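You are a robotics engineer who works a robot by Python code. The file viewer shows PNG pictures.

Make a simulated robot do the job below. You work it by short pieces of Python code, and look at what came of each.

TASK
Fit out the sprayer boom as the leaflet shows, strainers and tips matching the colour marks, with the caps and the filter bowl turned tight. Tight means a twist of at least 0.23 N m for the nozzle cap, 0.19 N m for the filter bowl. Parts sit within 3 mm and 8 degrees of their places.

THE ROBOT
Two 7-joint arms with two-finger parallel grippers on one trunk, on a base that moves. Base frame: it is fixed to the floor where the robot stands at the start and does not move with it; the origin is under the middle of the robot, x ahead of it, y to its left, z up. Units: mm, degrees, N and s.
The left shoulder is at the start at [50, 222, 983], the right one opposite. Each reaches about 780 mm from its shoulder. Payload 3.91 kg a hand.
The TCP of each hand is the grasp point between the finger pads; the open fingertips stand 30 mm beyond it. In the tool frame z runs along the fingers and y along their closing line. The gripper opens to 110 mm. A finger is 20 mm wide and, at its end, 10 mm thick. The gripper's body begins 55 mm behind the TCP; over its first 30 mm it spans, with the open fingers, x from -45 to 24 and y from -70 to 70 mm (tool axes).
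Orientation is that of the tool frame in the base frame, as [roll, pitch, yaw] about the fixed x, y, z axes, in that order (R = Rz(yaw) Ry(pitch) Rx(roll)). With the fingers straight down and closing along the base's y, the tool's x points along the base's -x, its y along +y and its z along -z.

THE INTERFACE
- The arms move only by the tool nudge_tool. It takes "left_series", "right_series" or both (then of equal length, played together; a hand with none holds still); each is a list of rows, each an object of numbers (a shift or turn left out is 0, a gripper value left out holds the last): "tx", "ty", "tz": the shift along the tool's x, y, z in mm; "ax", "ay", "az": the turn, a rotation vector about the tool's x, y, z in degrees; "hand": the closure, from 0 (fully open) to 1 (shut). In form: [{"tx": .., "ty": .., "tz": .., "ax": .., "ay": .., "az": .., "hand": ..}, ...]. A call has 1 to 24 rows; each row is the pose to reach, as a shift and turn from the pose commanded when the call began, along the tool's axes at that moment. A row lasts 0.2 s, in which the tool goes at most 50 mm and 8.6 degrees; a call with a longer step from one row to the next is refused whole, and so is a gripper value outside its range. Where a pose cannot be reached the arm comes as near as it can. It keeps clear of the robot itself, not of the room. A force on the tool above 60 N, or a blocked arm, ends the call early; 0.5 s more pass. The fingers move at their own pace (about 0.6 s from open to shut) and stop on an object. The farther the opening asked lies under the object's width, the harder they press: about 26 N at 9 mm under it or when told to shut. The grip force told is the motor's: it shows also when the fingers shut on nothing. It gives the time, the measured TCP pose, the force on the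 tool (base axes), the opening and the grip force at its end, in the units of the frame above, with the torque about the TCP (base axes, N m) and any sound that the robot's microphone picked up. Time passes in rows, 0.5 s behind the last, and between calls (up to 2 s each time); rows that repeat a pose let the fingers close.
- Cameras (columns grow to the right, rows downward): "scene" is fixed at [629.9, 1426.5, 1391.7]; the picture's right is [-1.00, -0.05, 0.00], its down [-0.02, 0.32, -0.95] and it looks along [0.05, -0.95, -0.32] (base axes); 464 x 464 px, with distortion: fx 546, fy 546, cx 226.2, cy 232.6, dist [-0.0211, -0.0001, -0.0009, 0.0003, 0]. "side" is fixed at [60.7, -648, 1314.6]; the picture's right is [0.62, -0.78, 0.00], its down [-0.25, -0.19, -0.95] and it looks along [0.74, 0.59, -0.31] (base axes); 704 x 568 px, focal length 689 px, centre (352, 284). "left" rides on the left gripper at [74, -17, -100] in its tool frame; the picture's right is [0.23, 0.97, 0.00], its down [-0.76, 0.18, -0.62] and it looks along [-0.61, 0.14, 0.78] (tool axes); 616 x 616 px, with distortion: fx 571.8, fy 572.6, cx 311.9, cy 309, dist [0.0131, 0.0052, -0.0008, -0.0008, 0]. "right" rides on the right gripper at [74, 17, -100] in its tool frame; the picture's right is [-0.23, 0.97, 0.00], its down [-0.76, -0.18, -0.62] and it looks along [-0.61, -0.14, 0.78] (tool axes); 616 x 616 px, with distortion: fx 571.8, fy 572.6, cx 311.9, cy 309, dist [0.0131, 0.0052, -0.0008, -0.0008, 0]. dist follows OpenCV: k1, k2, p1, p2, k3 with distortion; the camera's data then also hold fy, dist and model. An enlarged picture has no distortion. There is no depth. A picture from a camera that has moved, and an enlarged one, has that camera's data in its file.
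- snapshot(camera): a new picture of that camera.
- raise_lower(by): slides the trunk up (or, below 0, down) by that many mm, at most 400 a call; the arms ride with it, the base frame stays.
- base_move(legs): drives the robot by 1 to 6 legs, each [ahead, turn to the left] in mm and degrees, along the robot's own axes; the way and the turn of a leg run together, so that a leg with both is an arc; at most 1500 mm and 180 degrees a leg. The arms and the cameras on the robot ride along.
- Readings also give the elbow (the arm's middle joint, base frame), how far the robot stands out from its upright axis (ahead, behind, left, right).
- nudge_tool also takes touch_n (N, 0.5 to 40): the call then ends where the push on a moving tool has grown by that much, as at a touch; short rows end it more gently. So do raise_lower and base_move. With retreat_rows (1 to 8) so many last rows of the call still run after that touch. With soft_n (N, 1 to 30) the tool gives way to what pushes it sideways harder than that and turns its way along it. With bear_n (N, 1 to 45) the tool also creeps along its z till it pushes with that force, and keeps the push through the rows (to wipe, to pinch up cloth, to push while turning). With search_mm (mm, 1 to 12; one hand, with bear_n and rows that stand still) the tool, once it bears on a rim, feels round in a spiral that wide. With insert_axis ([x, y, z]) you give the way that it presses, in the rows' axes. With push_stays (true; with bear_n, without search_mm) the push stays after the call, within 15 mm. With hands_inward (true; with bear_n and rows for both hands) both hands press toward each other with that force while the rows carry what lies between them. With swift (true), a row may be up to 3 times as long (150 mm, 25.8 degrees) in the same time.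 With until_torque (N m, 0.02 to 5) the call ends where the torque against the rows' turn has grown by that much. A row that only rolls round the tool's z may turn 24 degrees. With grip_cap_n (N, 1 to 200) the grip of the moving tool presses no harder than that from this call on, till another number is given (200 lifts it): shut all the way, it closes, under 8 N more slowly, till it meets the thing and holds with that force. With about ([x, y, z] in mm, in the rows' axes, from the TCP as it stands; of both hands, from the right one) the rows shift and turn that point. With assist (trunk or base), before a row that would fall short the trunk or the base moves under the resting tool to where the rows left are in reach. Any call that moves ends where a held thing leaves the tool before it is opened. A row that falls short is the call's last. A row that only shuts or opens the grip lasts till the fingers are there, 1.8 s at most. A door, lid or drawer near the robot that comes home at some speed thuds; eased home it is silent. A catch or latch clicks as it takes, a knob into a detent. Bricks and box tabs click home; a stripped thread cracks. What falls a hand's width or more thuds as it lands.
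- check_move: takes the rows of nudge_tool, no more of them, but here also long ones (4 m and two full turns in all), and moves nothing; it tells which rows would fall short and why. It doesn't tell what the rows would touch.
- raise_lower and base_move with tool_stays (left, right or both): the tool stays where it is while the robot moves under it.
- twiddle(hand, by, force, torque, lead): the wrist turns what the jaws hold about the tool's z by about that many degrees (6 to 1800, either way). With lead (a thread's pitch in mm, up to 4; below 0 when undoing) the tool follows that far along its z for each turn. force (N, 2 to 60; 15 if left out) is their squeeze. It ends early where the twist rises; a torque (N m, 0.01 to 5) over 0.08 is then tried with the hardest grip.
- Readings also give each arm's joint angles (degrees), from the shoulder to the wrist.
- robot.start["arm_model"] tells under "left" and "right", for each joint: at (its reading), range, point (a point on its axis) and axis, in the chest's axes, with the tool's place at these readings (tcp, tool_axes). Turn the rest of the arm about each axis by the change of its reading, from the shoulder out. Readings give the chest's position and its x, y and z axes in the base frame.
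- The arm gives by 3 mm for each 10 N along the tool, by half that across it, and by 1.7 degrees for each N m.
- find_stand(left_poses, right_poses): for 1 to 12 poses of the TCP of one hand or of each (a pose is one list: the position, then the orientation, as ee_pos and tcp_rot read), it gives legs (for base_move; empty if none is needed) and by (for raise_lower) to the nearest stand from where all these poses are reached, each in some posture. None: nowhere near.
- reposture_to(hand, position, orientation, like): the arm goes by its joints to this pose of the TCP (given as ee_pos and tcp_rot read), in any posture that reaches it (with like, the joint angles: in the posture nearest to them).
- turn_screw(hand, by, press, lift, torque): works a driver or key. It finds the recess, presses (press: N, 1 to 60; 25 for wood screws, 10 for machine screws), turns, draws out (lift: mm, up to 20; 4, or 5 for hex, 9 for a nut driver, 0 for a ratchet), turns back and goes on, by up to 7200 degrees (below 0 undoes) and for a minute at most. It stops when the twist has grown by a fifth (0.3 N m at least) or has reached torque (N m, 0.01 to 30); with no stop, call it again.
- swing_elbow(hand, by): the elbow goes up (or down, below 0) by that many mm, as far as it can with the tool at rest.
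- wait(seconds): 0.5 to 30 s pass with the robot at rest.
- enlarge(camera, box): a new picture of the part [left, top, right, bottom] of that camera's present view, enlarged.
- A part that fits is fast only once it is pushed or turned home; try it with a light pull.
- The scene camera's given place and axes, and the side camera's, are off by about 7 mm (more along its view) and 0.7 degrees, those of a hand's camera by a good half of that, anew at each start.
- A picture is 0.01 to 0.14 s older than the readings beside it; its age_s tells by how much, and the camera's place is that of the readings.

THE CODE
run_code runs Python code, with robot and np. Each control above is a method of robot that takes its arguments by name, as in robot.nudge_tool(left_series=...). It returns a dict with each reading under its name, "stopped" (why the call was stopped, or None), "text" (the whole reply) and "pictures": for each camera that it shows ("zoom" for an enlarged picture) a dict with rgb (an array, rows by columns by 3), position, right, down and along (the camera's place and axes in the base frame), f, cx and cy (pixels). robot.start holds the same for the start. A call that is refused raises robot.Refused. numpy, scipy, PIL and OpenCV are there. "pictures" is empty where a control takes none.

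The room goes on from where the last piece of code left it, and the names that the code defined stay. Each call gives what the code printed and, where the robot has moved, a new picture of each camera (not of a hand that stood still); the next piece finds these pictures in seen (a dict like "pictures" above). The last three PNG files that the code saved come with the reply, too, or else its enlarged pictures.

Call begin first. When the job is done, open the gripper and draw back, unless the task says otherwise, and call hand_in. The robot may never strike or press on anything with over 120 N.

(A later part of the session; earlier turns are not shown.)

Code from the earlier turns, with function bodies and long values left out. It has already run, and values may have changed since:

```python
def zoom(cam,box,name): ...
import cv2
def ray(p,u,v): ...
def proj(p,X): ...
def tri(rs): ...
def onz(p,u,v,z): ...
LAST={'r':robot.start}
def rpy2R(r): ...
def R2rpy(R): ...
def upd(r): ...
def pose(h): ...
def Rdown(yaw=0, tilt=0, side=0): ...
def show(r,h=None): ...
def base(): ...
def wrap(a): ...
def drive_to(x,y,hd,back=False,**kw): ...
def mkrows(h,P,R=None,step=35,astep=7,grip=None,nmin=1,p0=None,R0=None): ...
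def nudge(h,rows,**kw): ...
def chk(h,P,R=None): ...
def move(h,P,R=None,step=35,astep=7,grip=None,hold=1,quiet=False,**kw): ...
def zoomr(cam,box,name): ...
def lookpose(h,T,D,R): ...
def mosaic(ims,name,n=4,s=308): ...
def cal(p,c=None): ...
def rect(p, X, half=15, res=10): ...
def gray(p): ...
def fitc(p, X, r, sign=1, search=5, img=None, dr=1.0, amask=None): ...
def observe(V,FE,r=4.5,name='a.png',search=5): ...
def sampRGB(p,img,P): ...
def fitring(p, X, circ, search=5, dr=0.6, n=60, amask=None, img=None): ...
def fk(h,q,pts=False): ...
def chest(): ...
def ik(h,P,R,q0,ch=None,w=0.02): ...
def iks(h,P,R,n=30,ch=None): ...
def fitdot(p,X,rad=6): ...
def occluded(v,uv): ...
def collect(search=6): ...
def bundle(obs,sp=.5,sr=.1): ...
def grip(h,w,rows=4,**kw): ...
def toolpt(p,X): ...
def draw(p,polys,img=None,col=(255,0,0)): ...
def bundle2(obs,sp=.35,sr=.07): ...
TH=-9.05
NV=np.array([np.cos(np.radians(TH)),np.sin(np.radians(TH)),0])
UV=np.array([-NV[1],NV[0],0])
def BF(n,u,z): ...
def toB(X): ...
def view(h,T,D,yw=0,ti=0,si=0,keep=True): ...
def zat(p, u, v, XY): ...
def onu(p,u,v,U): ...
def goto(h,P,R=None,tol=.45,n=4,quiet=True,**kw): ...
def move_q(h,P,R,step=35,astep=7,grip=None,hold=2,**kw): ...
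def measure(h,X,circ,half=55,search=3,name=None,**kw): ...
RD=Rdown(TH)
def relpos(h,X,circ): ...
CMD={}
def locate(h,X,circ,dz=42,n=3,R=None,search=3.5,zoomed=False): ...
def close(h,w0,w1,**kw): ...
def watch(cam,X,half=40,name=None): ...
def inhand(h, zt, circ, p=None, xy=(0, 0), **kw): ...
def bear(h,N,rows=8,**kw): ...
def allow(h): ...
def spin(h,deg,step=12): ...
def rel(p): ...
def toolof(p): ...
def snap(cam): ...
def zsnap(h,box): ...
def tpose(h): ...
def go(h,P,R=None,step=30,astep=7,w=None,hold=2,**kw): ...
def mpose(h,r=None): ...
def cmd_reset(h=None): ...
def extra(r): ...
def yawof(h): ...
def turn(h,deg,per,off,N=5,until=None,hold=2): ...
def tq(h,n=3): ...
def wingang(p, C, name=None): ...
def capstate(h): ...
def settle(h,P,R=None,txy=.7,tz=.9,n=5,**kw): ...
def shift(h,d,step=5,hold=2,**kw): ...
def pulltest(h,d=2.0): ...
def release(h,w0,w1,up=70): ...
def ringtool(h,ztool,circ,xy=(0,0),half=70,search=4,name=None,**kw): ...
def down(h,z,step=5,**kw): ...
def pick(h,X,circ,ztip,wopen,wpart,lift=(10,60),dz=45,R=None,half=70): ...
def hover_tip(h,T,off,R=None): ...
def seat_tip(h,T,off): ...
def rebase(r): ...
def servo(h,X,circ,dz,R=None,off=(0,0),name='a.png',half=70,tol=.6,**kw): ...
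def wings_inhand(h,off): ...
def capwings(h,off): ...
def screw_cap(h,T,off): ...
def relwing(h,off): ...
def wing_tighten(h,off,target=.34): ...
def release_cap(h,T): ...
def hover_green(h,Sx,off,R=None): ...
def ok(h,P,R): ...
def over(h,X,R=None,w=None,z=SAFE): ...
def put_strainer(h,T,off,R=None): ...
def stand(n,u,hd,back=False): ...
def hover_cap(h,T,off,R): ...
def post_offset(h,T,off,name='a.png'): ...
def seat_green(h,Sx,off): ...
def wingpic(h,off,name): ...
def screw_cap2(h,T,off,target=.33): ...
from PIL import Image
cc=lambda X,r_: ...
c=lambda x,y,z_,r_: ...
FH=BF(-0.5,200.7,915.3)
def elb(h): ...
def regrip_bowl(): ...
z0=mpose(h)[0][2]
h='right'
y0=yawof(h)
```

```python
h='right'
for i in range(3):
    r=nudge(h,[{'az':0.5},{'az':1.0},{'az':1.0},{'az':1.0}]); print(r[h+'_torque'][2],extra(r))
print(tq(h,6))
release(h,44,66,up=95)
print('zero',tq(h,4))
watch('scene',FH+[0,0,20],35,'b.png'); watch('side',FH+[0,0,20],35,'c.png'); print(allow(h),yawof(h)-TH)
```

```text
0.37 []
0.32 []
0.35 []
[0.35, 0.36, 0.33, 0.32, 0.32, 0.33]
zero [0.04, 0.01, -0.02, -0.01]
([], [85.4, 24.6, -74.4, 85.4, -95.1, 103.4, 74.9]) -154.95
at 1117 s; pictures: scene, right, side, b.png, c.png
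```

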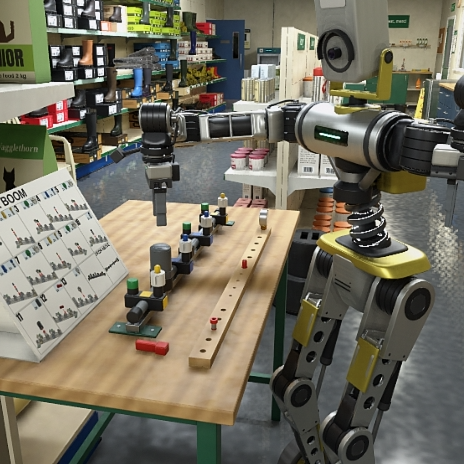

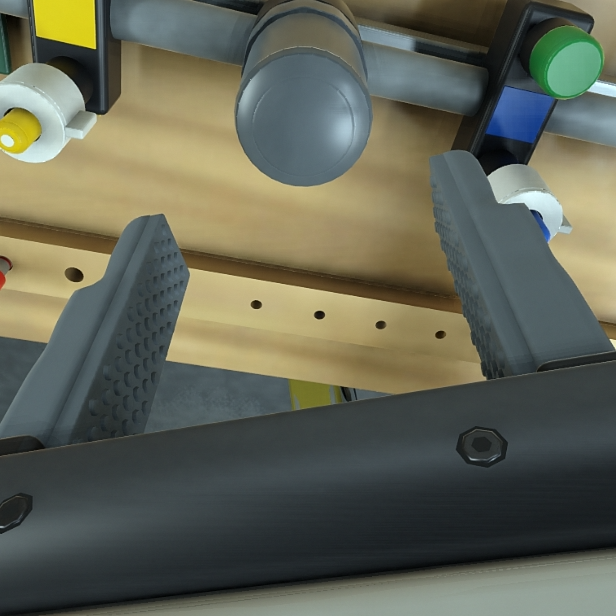

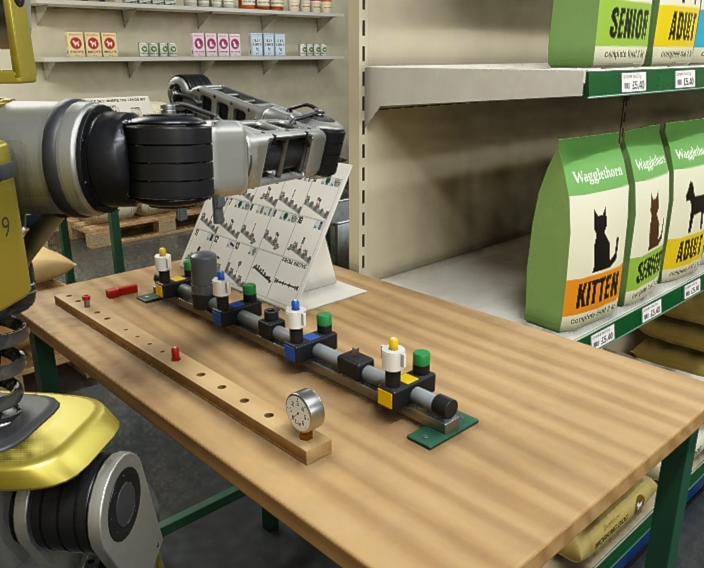

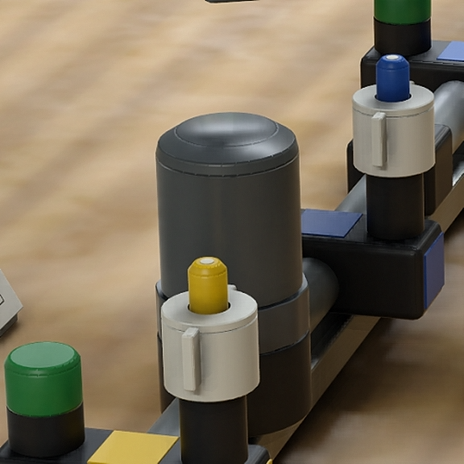

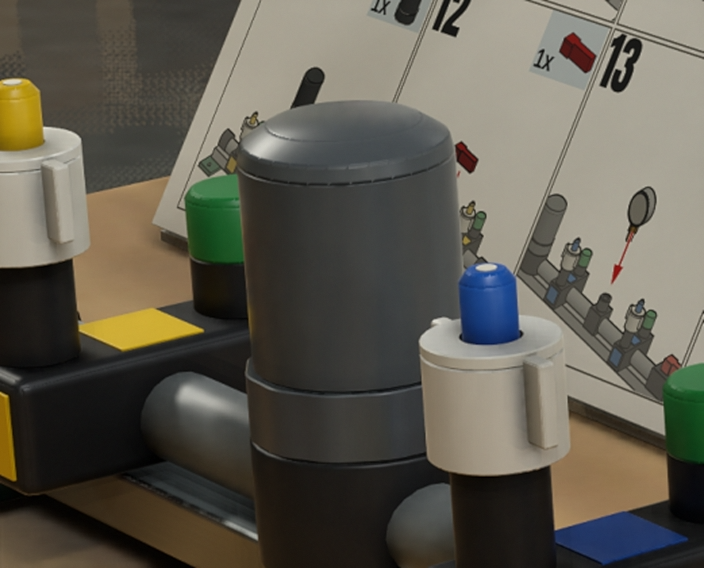

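```python
h='right'
P=CMD[h][0].copy(); go(h,[P[0],P[1],1090],step=20)
spin(h,155)
r=go(h,BF(-10,150,1110),Rdown(TH,30),w=100)
p=snap(h); Image.fromarray(p['rgb'][::-1,::-1]).save('a.png')
```

```text
(["right joints allow a turn about the tool's z of: [250.0, -90.0]"], [89.8, 24.5, -75.3, 85.0, -92.1, 104.5, -79.7]) [179.7, 0.5, 171.0]
at 1125 s; pictures: scene, right, side, a.png
```

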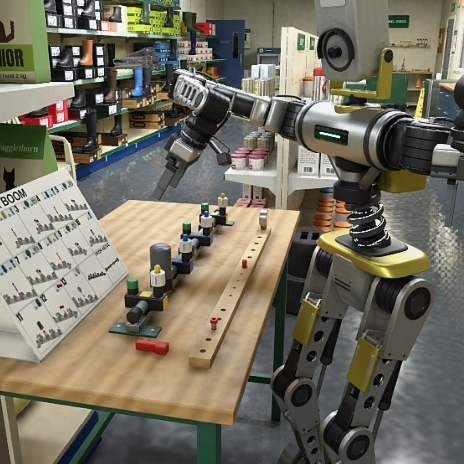

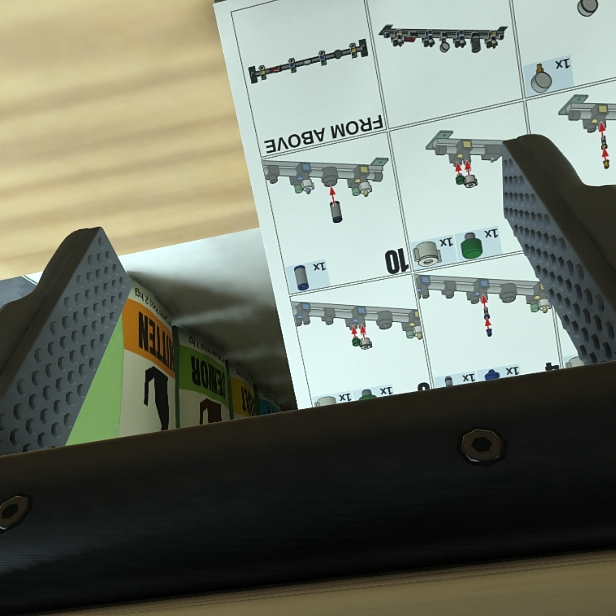

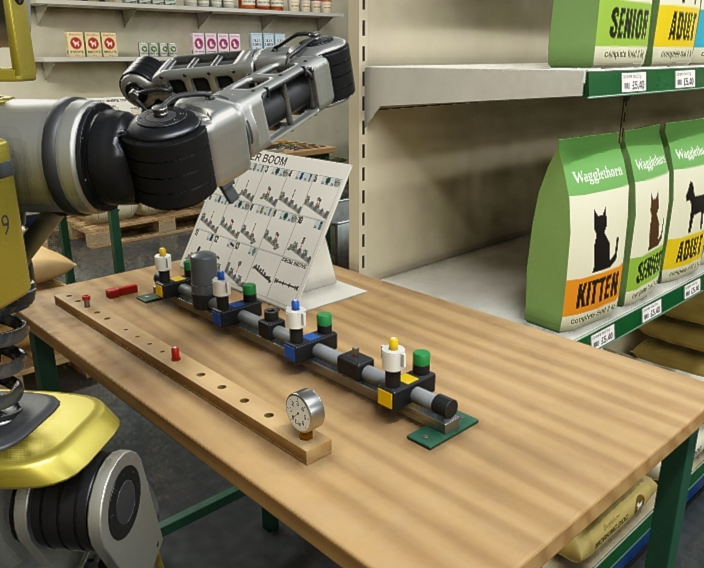

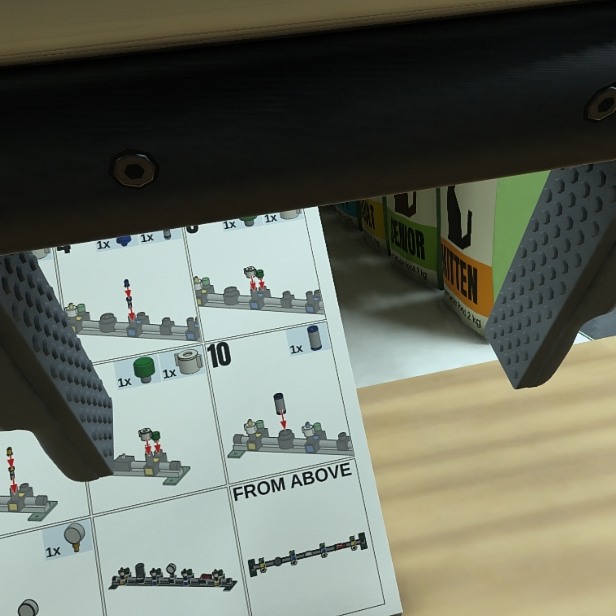

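```python
h='right'
p=zsnap(h,[242,0,372,130]); Image.fromarray(p['rgb'][::-1,::-1]).resize((1100,1100),Image.LANCZOS).crop((0,300,1100,850)).save('a.png')
p=zsnap(h,[374,0,514,140]); Image.fromarray(p['rgb'][::-1,::-1]).resize((1100,1100),Image.LANCZOS).crop((0,550,1100,1050)).save('b.png')
```

```text
at 1125 s; pictures: a.png, b.png
```

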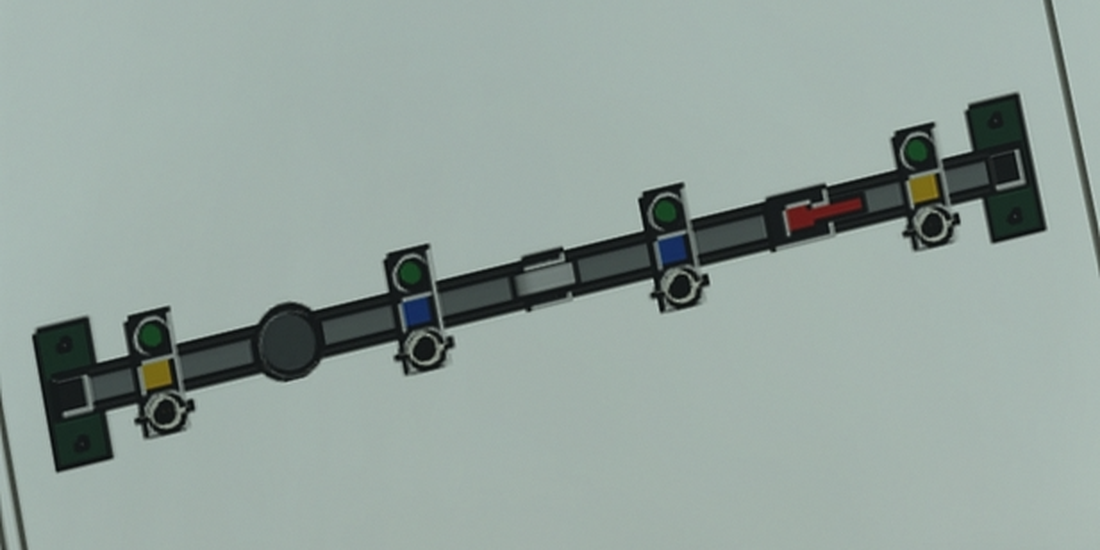

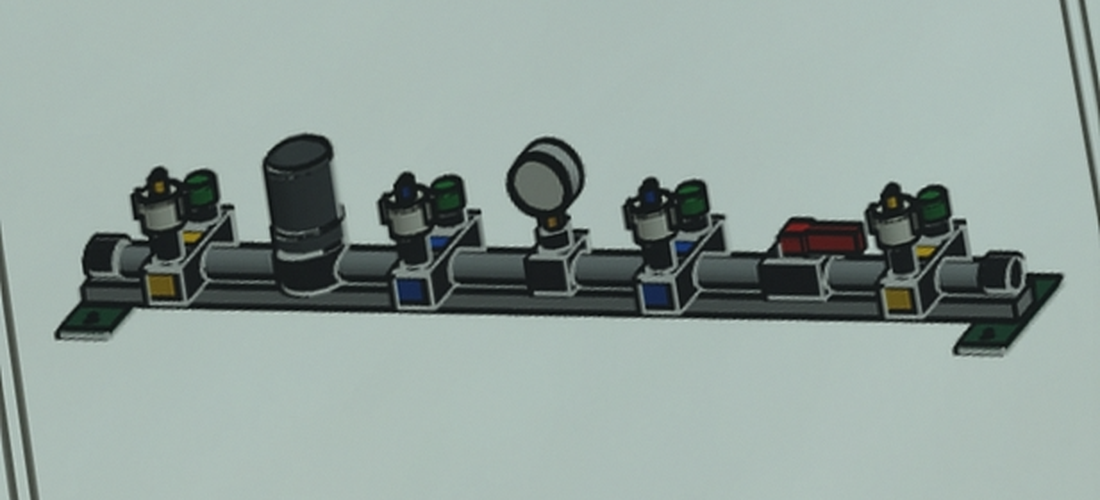

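```python
h='right'
ok(h,BF(-60,0,1120),RD); r=go(h,BF(-60,0,1120),RD,w=50)
ok(h,BF(-90,-130,1120),Rdown(TH-5)); r=go(h,BF(-90,-130,1120),Rdown(TH-5)); print(allow(h))
rebase(robot.base_move(legs=[[0,-57]]))
show(LAST['r']); print(toB(CMD['left'][0]),toB(CMD['right'][0]),yawof('left')-TH,allow('left'))
```

```text
Traceback (most recent call last):
  File "code141", line 3, in <module>
    ok(h,BF(-90,-130,1120),Rdown(TH-5)); r=go(h,BF(-90,-130,1120),Rdown(TH-5)); print(allow(h))
    ~~^^^^^^^^^^^^^^^^^^^^^^^^^^^^^^^^^
  File "code79", line 5, in ok
    if t!='every row is in reach': raise RuntimeError(t)
                                   ^^^^^^^^^^^^^^^^^^^^^
RuntimeError: right hand would fall short: row 3, 4 (row 3: joint 4 at its end (1 is at the shoulder); short by 6.0 mm and 0.0 degrees; the last pose is in reach with the trunk moved by -50.0 mm; with assist the robot looks for a place from which the rows are in reach)
at 1126 s; pictures: scene, right, side
```

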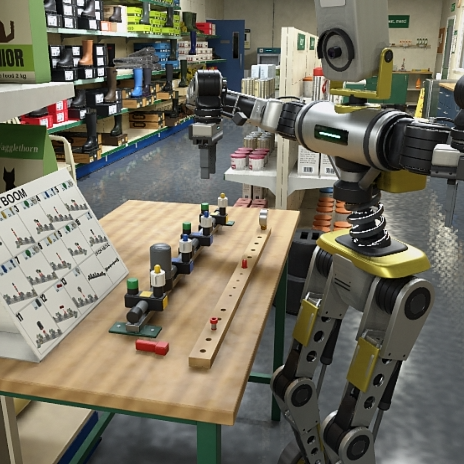

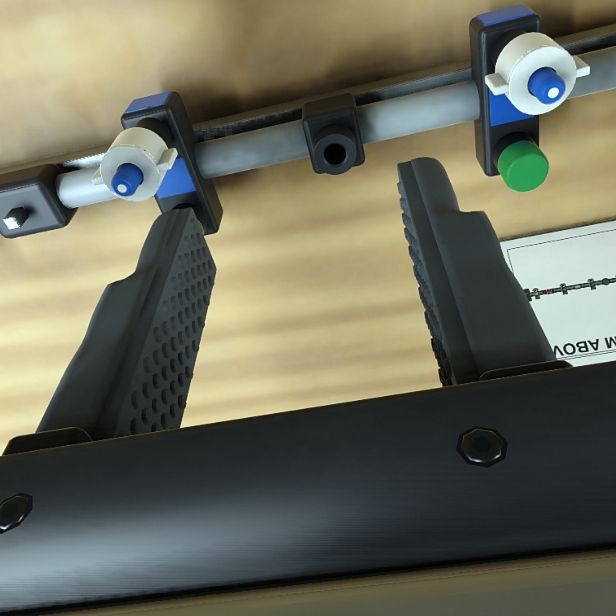

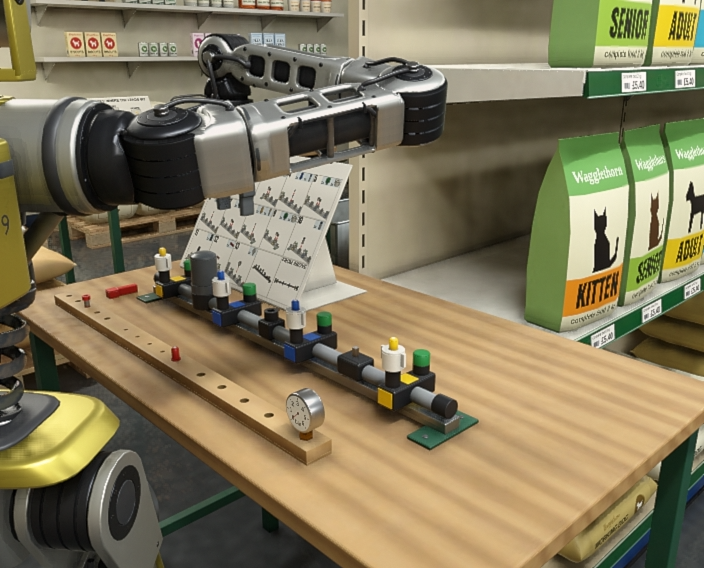

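```python
h='right'
ok(h,BF(0,-170,1120),RD); r=go(h,BF(0,-170,1120),RD); print(allow(h))
rebase(robot.base_move(legs=[[0,-57]]))
show(LAST['r']); print(toB(CMD['left'][0]),toB(CMD['right'][0]),yawof('left')-TH,allow('left'))
```

```text
(["right joints allow a turn about the tool's z of: [270.0, -70.0]"], [106.0, 99.4, -78.4, 132.2, -72.9, 111.8, -103.9])
base [-436.1  -42.5] hd -18.95 None [302.0, 293.0, 545.0, 581.0] []
t=1131.4 stop=None
 left pos [682.6, 414.5, 1136.2] rot [-179.8, -0.4, -170.7] F [0.4, -1.1, -0.2] T [-0.02, 0.02, 0.01] w 25.8 g 0.1 q [97.4, 124.2, -58.2, 142.1, -60.4, 115.8, -118.9]
 right pos [417.3, -317.1, 1122.6] rot [179.8, 0.1, 111.7] F [-0.2, 0.3, -0.1] T [0.04, 0.01, 0.02] w 50.3 g 0.1 q [105.9, 99.3, -78.3, 132.2, -72.9, 111.6, -103.8]
[-177.3  285.2 1137. ] [-323.6 -479.3 1121.4] 18.350000000000012 ([], [97.4, 124.2, -58.2, 142.1, -60.4, 115.8, -118.9])
at 1131 s; pictures: scene, right, left, side
```

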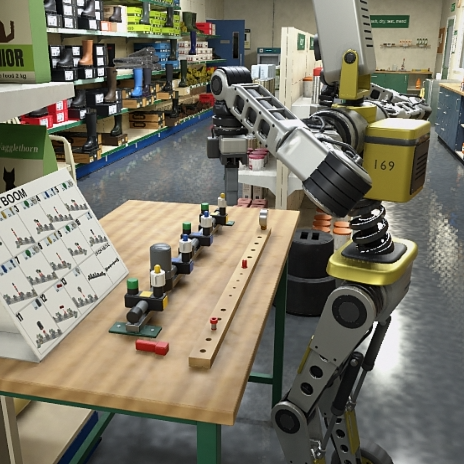

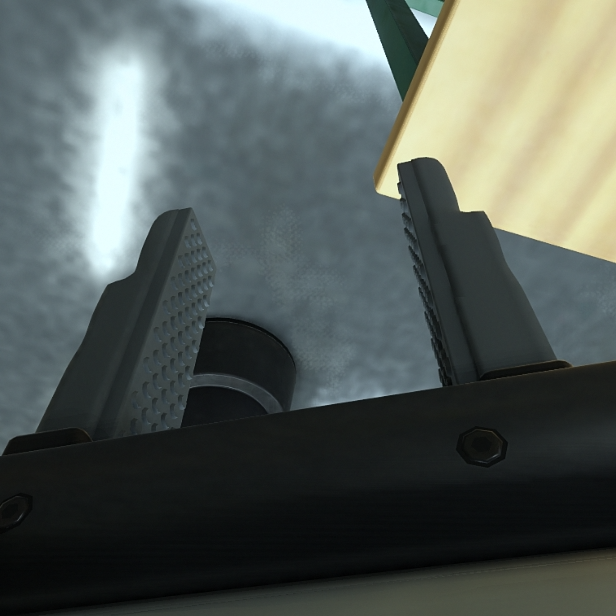

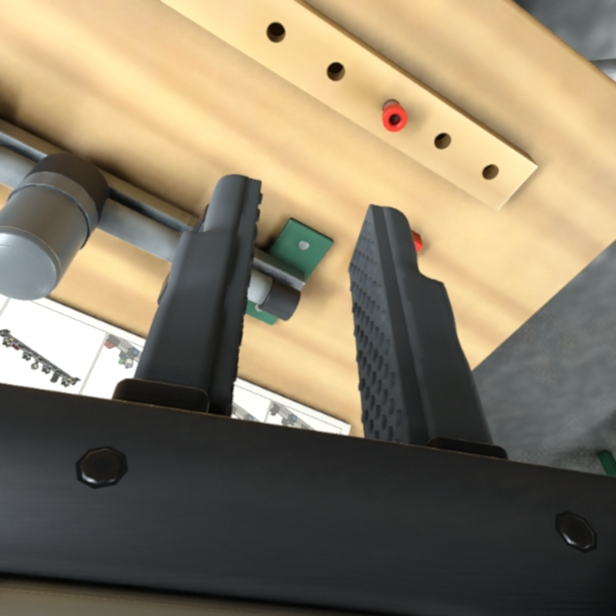

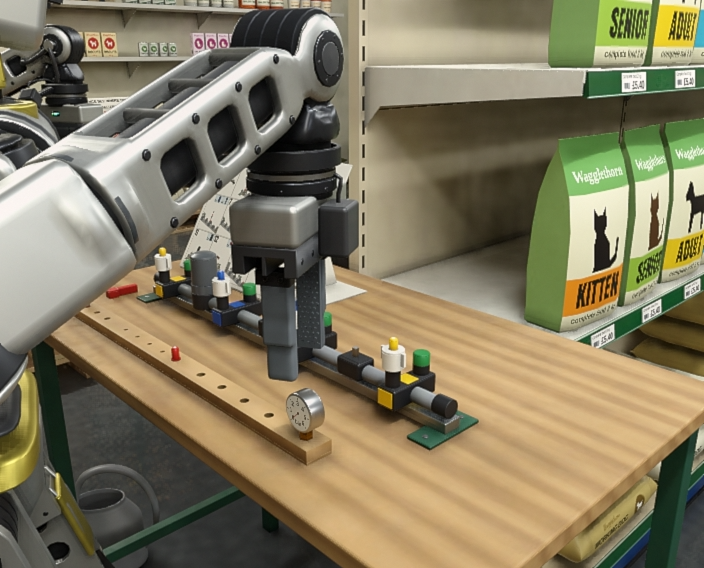

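```python
h='left'
Hh=BF(-60,437,865)
R_=Rdown(TH+90)
ok(h,np.r_[Hh[:2],1080],R_); r=go(h,np.r_[Hh[:2],1080],R_,w=90); print(allow(h))
ok(h,np.r_[Hh[:2],950],R_); r=go(h,np.r_[Hh[:2],950],R_,step=20)
def zoomat(h,X,half):
    p0=snap(h); uv=proj(cal(p0),X)[0]; return zsnap(h,[uv[0]-half,uv[1]-half,uv[0]+half,uv[1]+half])
pH1=zoomat(h,Hh,140); Image.fromarray(pH1['rgb']).save('a.png')
watch('scene',Hh,30,'b.png');
```

```text
(["left joints allow a turn about the tool's z of: [80.0, -290.0]"], [66.0, 121.6, -65.7, 105.1, -77.1, 90.4, -84.9])
Traceback (most recent call last):
  File "code143", line 8, in <module>
    pH1=zoomat(h,Hh,140); Image.fromarray(pH1['rgb']).save('a.png')
  File "code143", line 7, in zoomat
    p0=snap(h); uv=proj(cal(p0),X)[0]; return zsnap(h,[uv[0]-half,uv[1]-half,uv[0]+half,uv[1]+half])
                                              ~~~~~^^^^^^^^^^^^^^^^^^^^^^^^^^^^^^^^^^^^^^^^^^^^^^^^^
  File "code49", line 13, in zsnap
    p=dict(robot.enlarge(camera=h,box=[int(b) for b in box])['pictures']['zoom']); p['cam']=h
           ~~~~~~~~~~~~~^^^^^^^^^^^^^^^^^^^^^^^^^^^^^^^^^^^^
Refused: -7 is not a number from 0 to 616
at 1136 s; pictures: scene, left, side
```

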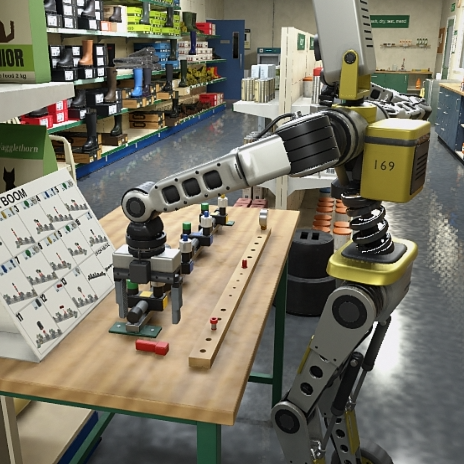

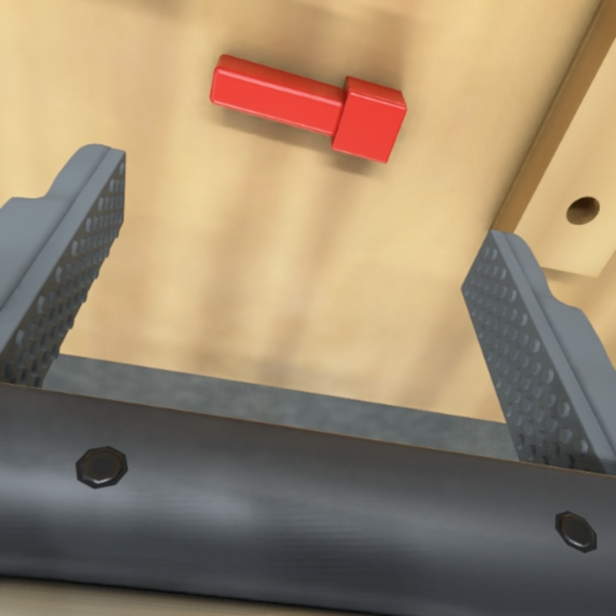

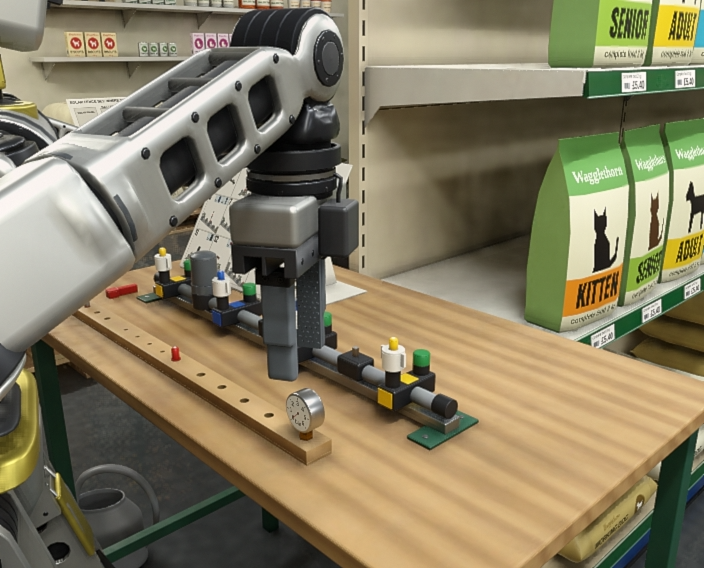

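```python
h='left'
def zoomat(h,X,half):
    p0=snap(h); uv=proj(cal(p0),X)[0]; uv=np.clip(uv,half+1,615-half); return zsnap(h,[uv[0]-half,uv[1]-half,uv[0]+half,uv[1]+half])
def rectB(p,n,u,z,half=45,res=8):
    # top view in boom frame: image up = +n, right = -u
    N=int(2*half*res); g=(np.arange(N)+0.5)/res-half
    uu,nn=np.meshgrid(u-g,n-g)
    pts=BF(0,0,z)[None]+nn.ravel()[:,None]*NV+uu.ravel()[:,None]*UV
    uv=proj(p,pts).astype(np.float32).reshape(N,N,2)
    im=cv2.remap(p['rgb'],uv[...,0],uv[...,1],cv2.INTER_CUBIC).copy()
    for k in range(-int(half//10)*10,int(half)+1,10):
        i=int((k+half)*res)
        if 0<=i<N:
            im[i,::6]=[0,0,255]; im[::6,i]=[0,0,255]
            cv2.putText(im,'%g'%(n-k),(2,i-2),0,.4,(0,0,0),1); cv2.putText(im,'%g'%(u-k),(i+2,12),0,.4,(0,0,0),1)
    return im
r=go(h,BF(-60,425,940),Rdown(TH+90))
pH1=zoomat(h,BF(-60,428,865),125); Image.fromarray(pH1['rgb']).save('a.png')
Image.fromarray(rectB(cal(pH1),-60,430,866)).save('b.png')
r=go(h,BF(-60,425,965),Rdown(TH+90),w=60)
R_=Rdown(TH+180); ok(h,BF(-60,428,965),R_); r=go(h,BF(-60,428,965),R_); r=go(h,BF(-60,428,940),R_); print(allow(h))
pH2=zoomat(h,BF(-60,428,865),125)
Image.fromarray(rectB(cal(pH2),-60,430,866)).save('c.png')
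```

```text
(["left joints allow a turn about the tool's z of: [180.0, -160.0]"], [62.8, 115.7, -89.1, 106.9, -85.3, 64.1, 9.3])
at 1141 s; pictures: scene, left, side, a.png, b.png, c.png
```

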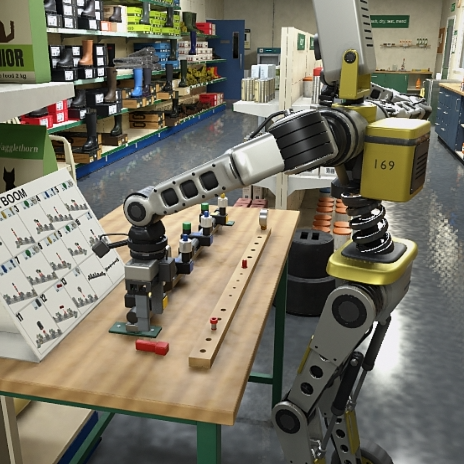

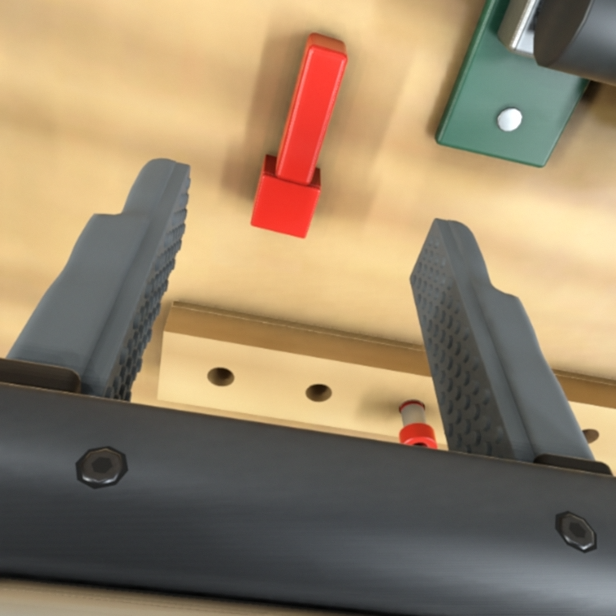

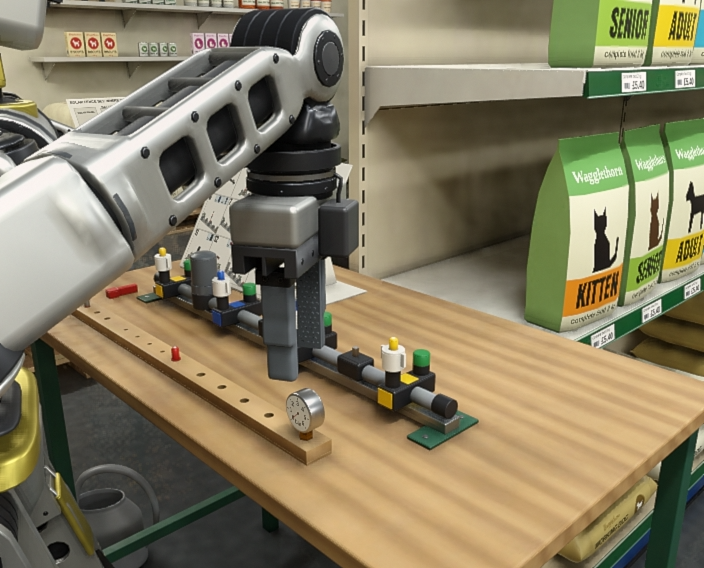

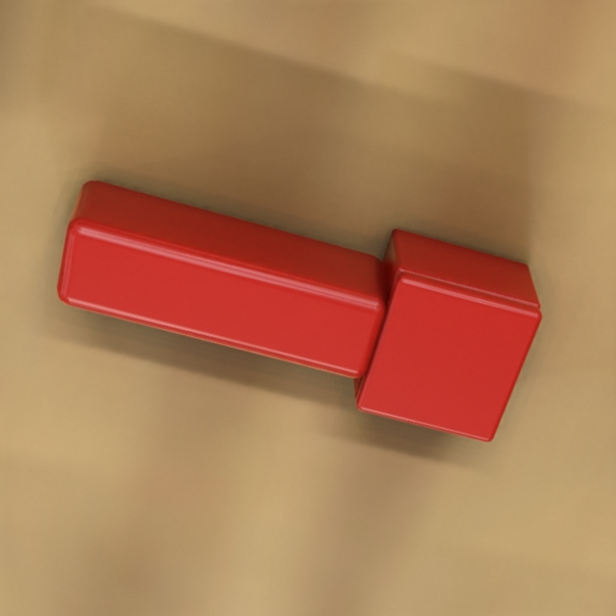

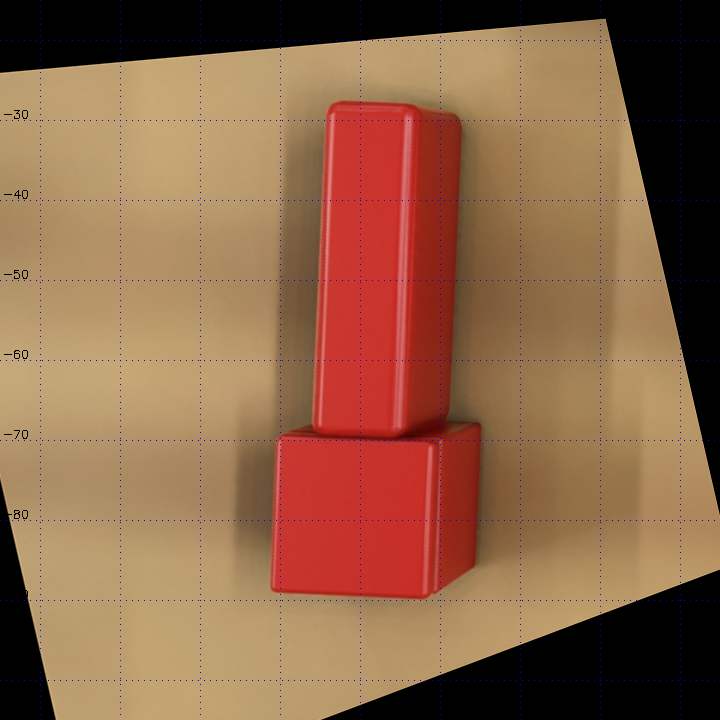

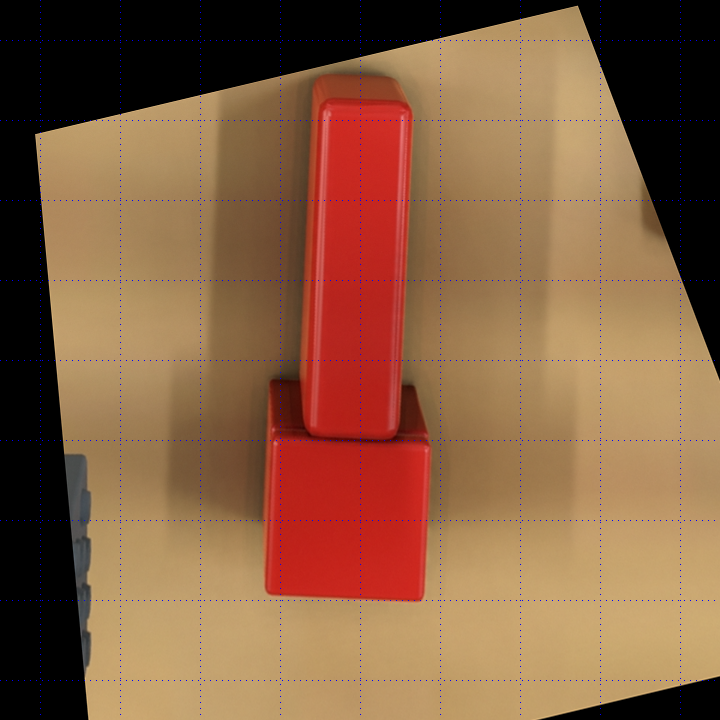

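```python
h='left'
HUB=BF(-79.8,431.1,866); RH=Rdown(TH+180-2.4)
r=go(h,HUB+[0,0,60],RH,w=36); r=go(h,HUB+[0,0,52],RH)
def rectT(p,x,y,zt,half=30,res=10,step=5):
    # top view in the tool frame at tool depth zt: image up = tool +x, right = tool +y
    N=int(2*half*res); g=(np.arange(N)+0.5)/res-half
    yy,xx=np.meshgrid(y+g,x-g)
    pts=toolpt(p,np.stack([xx.ravel(),yy.ravel(),np.full(N*N,zt)],1))
    uv=proj(cal(p),pts).astype(np.float32).reshape(N,N,2)
    im=cv2.remap(p['rgb'],uv[...,0],uv[...,1],cv2.INTER_CUBIC).copy()
    for k in range(-int(half//step)*step,int(half)+1,step):
        i=int((k+half)*res)
        if 0<=i<N:
            im[i,::6]=[0,255,255]; im[::6,i]=[0,255,255]
            cv2.putText(im,'%g'%(x-k),(2,i-2),0,.4,(0,0,255),1); cv2.putText(im,'%g'%(y+k),(i+2,12),0,.4,(0,0,255),1)
    return im
p=zoomat(h,HUB+15*NV,150); Image.fromarray(rectT(p,20,0,mpose(h)[0][2]-866,half=40,res=9,step=10)).save('a.png')
print(toB(CMD[h][0]),yawof(h)-TH)
```

```text
[-80.  431.2 918.2] 177.65
at 1143 s; pictures: scene, left, side, a.png
```

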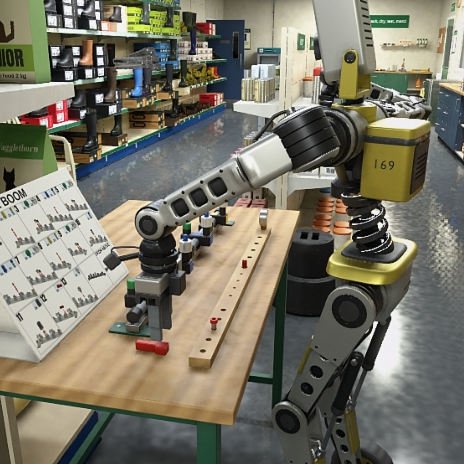

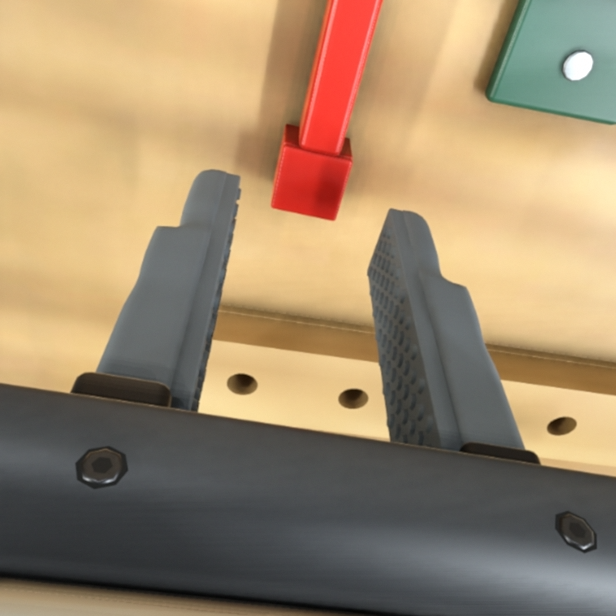

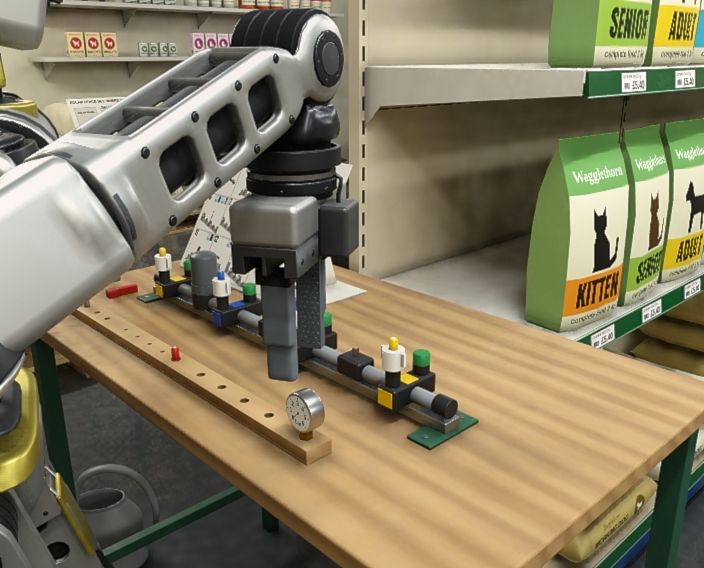

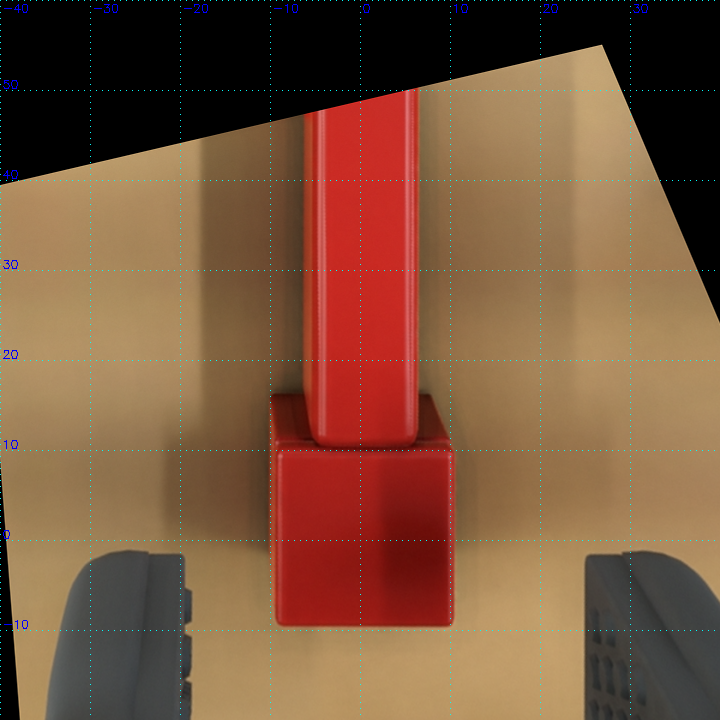

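```python
h='left'
r=down(h,884,touch_n=4); print(r['stopped'])
r=down(h,882,touch_n=4); print(r['stopped'],toB(CMD[h][0]),toB(mpose(h)[0]))
zg=(CMD[h][0][2]+mpose(h)[0][2])/2
r=close(h,33,8)
r=shift(h,[0,0,10],step=3); print(r[h+'_wrist_force'],r[h+'_gripper_width'])
r=shift(h,[0,0,50],step=12); print(r[h+'_wrist_force'],r[h+'_gripper_width'])
ztH=zg-866; print(ztH)
p=zoomat(h,CMD[h][0]+CMD[h][1]@[15,0,ztH],190); Image.fromarray(rectT(p,15,0,ztH,half=35,res=10,step=5)).save('a.png')
watch('scene',CMD[h][0]-[0,0,20]+20*NV,30,'b.png');
```

```text
None
None [-80.5 430.7 882.1] [-81.2 430.  882.6]
closed w 19.5 g 26.1 F [0.1, 0.2, -0.1] T [0.01, 0.0, 0.01] None
[-0.5, -0.4, -0.1] 19.5
[-0.2, -0.1, 0.1] 19.5
16.3591921673127
at 1150 s; pictures: scene, left, side, a.png, b.png
```

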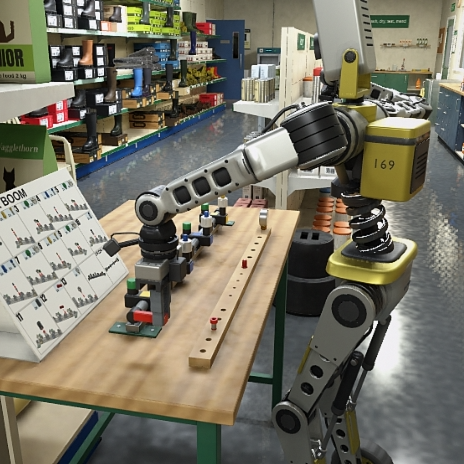

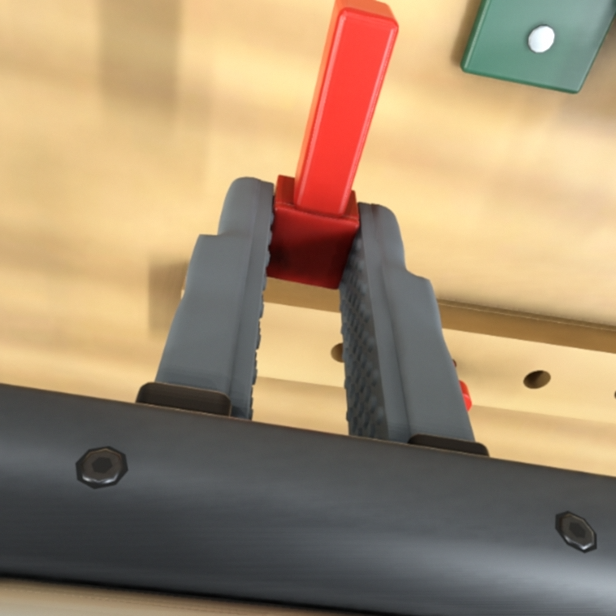

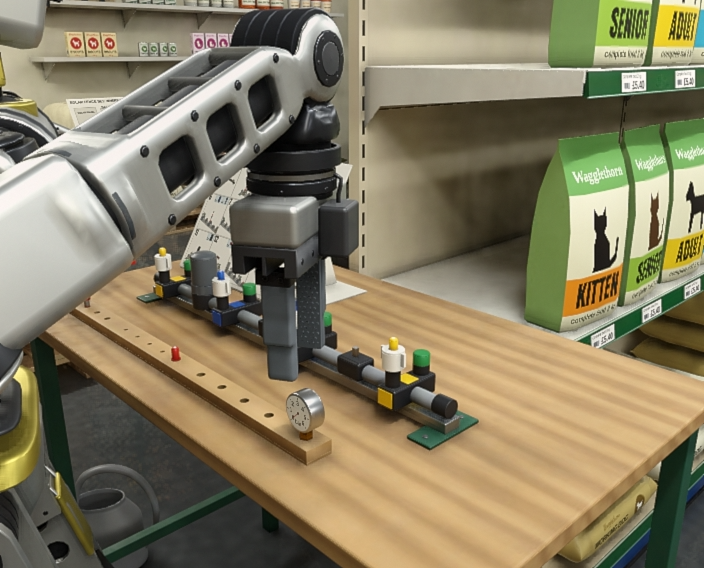

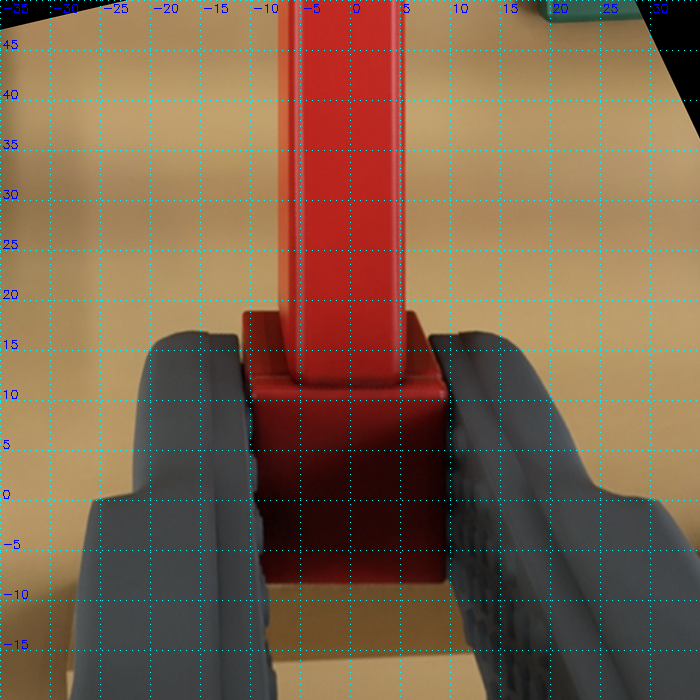

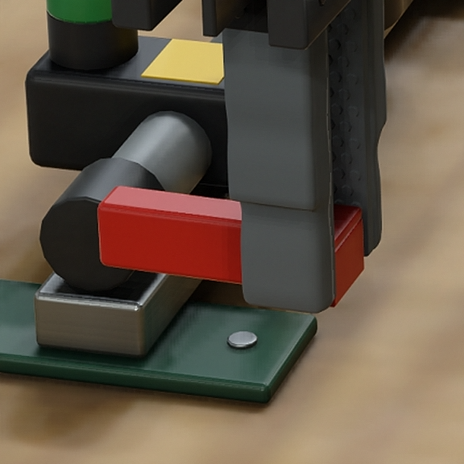

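```python
h='left'
offH=np.array([1.4,-0.2,16.4]); ZH=32.5
P=CMD[h][0].copy(); go(h,[P[0],P[1],1070],step=20)
RV=Rdown(TH+90); VS=BF(0,-200.3,915.5)
ok(h,BF(-40,100,1070),Rdown(TH+130)); r=go(h,BF(-40,100,1070),Rdown(TH+130))
ok(h,BF(0,-200,1070),RV); r=go(h,BF(0,-200,1070),RV); print(allow(h),elb(h))
ok(h,BF(0,-200,935),RV)
r=go(h,BF(0,-200,1010),RV,step=15)
print(toB(CMD[h][0]))
```

```text
(["left joints allow a turn about the tool's z of: [170.0, -170.0]"], [86.1, 7.3, -72.9, 78.6, -97.3, 105.2, -1.4]) [ -27.4   78.  1191.8]
[  -0.6 -200.  1010.1]
at 1159 s; pictures: scene, left, side
```

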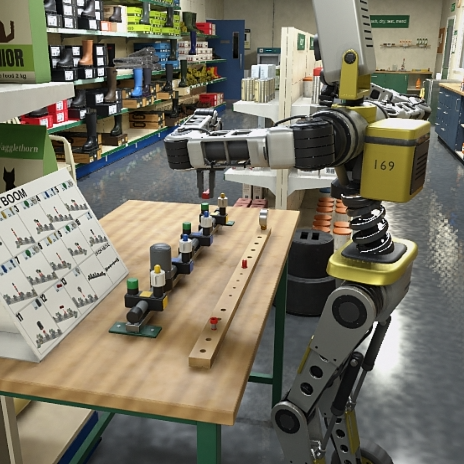

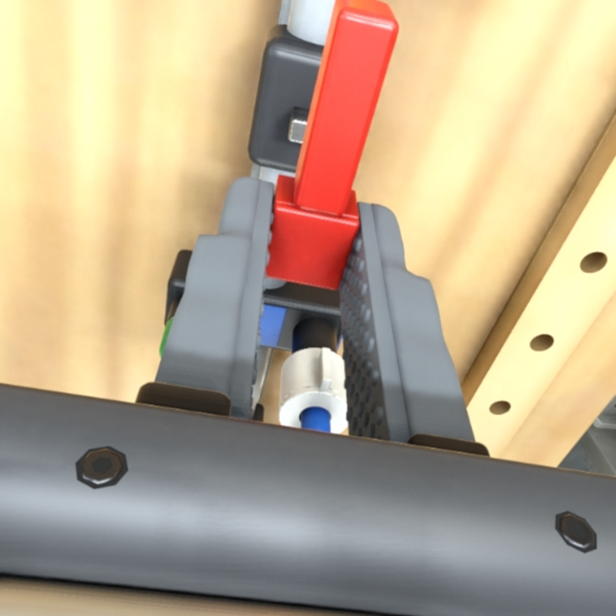

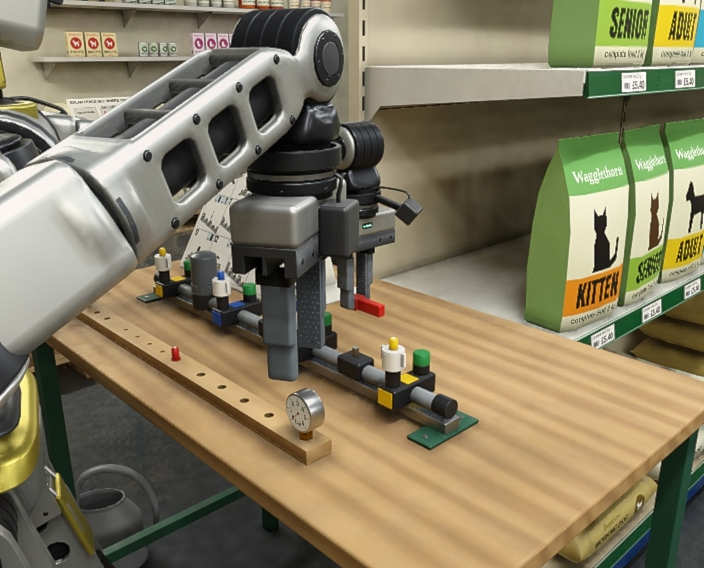

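```python
h='left'
r=go(h,BF(-16,-200,980),RV,step=10); r=shift(h,[0,0,-5])
P_,R_=mpose(h); Pm=(P_+CMD[h][0])/2; print(toB(P_),toB(CMD[h][0]),yawof(h)-TH)
p=zoomat(h,VS,60); Image.fromarray(rectT(p,0,-16,Pm[2]-915.5,half=15,res=24,step=2)).save('a.png')
watch('side',VS+[0,0,12],45,'c.png');watch('scene',VS+[0,0,12],25,'b.png');
```

```text
[ -15.3 -199.3  973.9] [ -16.  -199.5  974.9] 89.85
at 1162 s; pictures: scene, left, side, a.png, c.png, b.png
```

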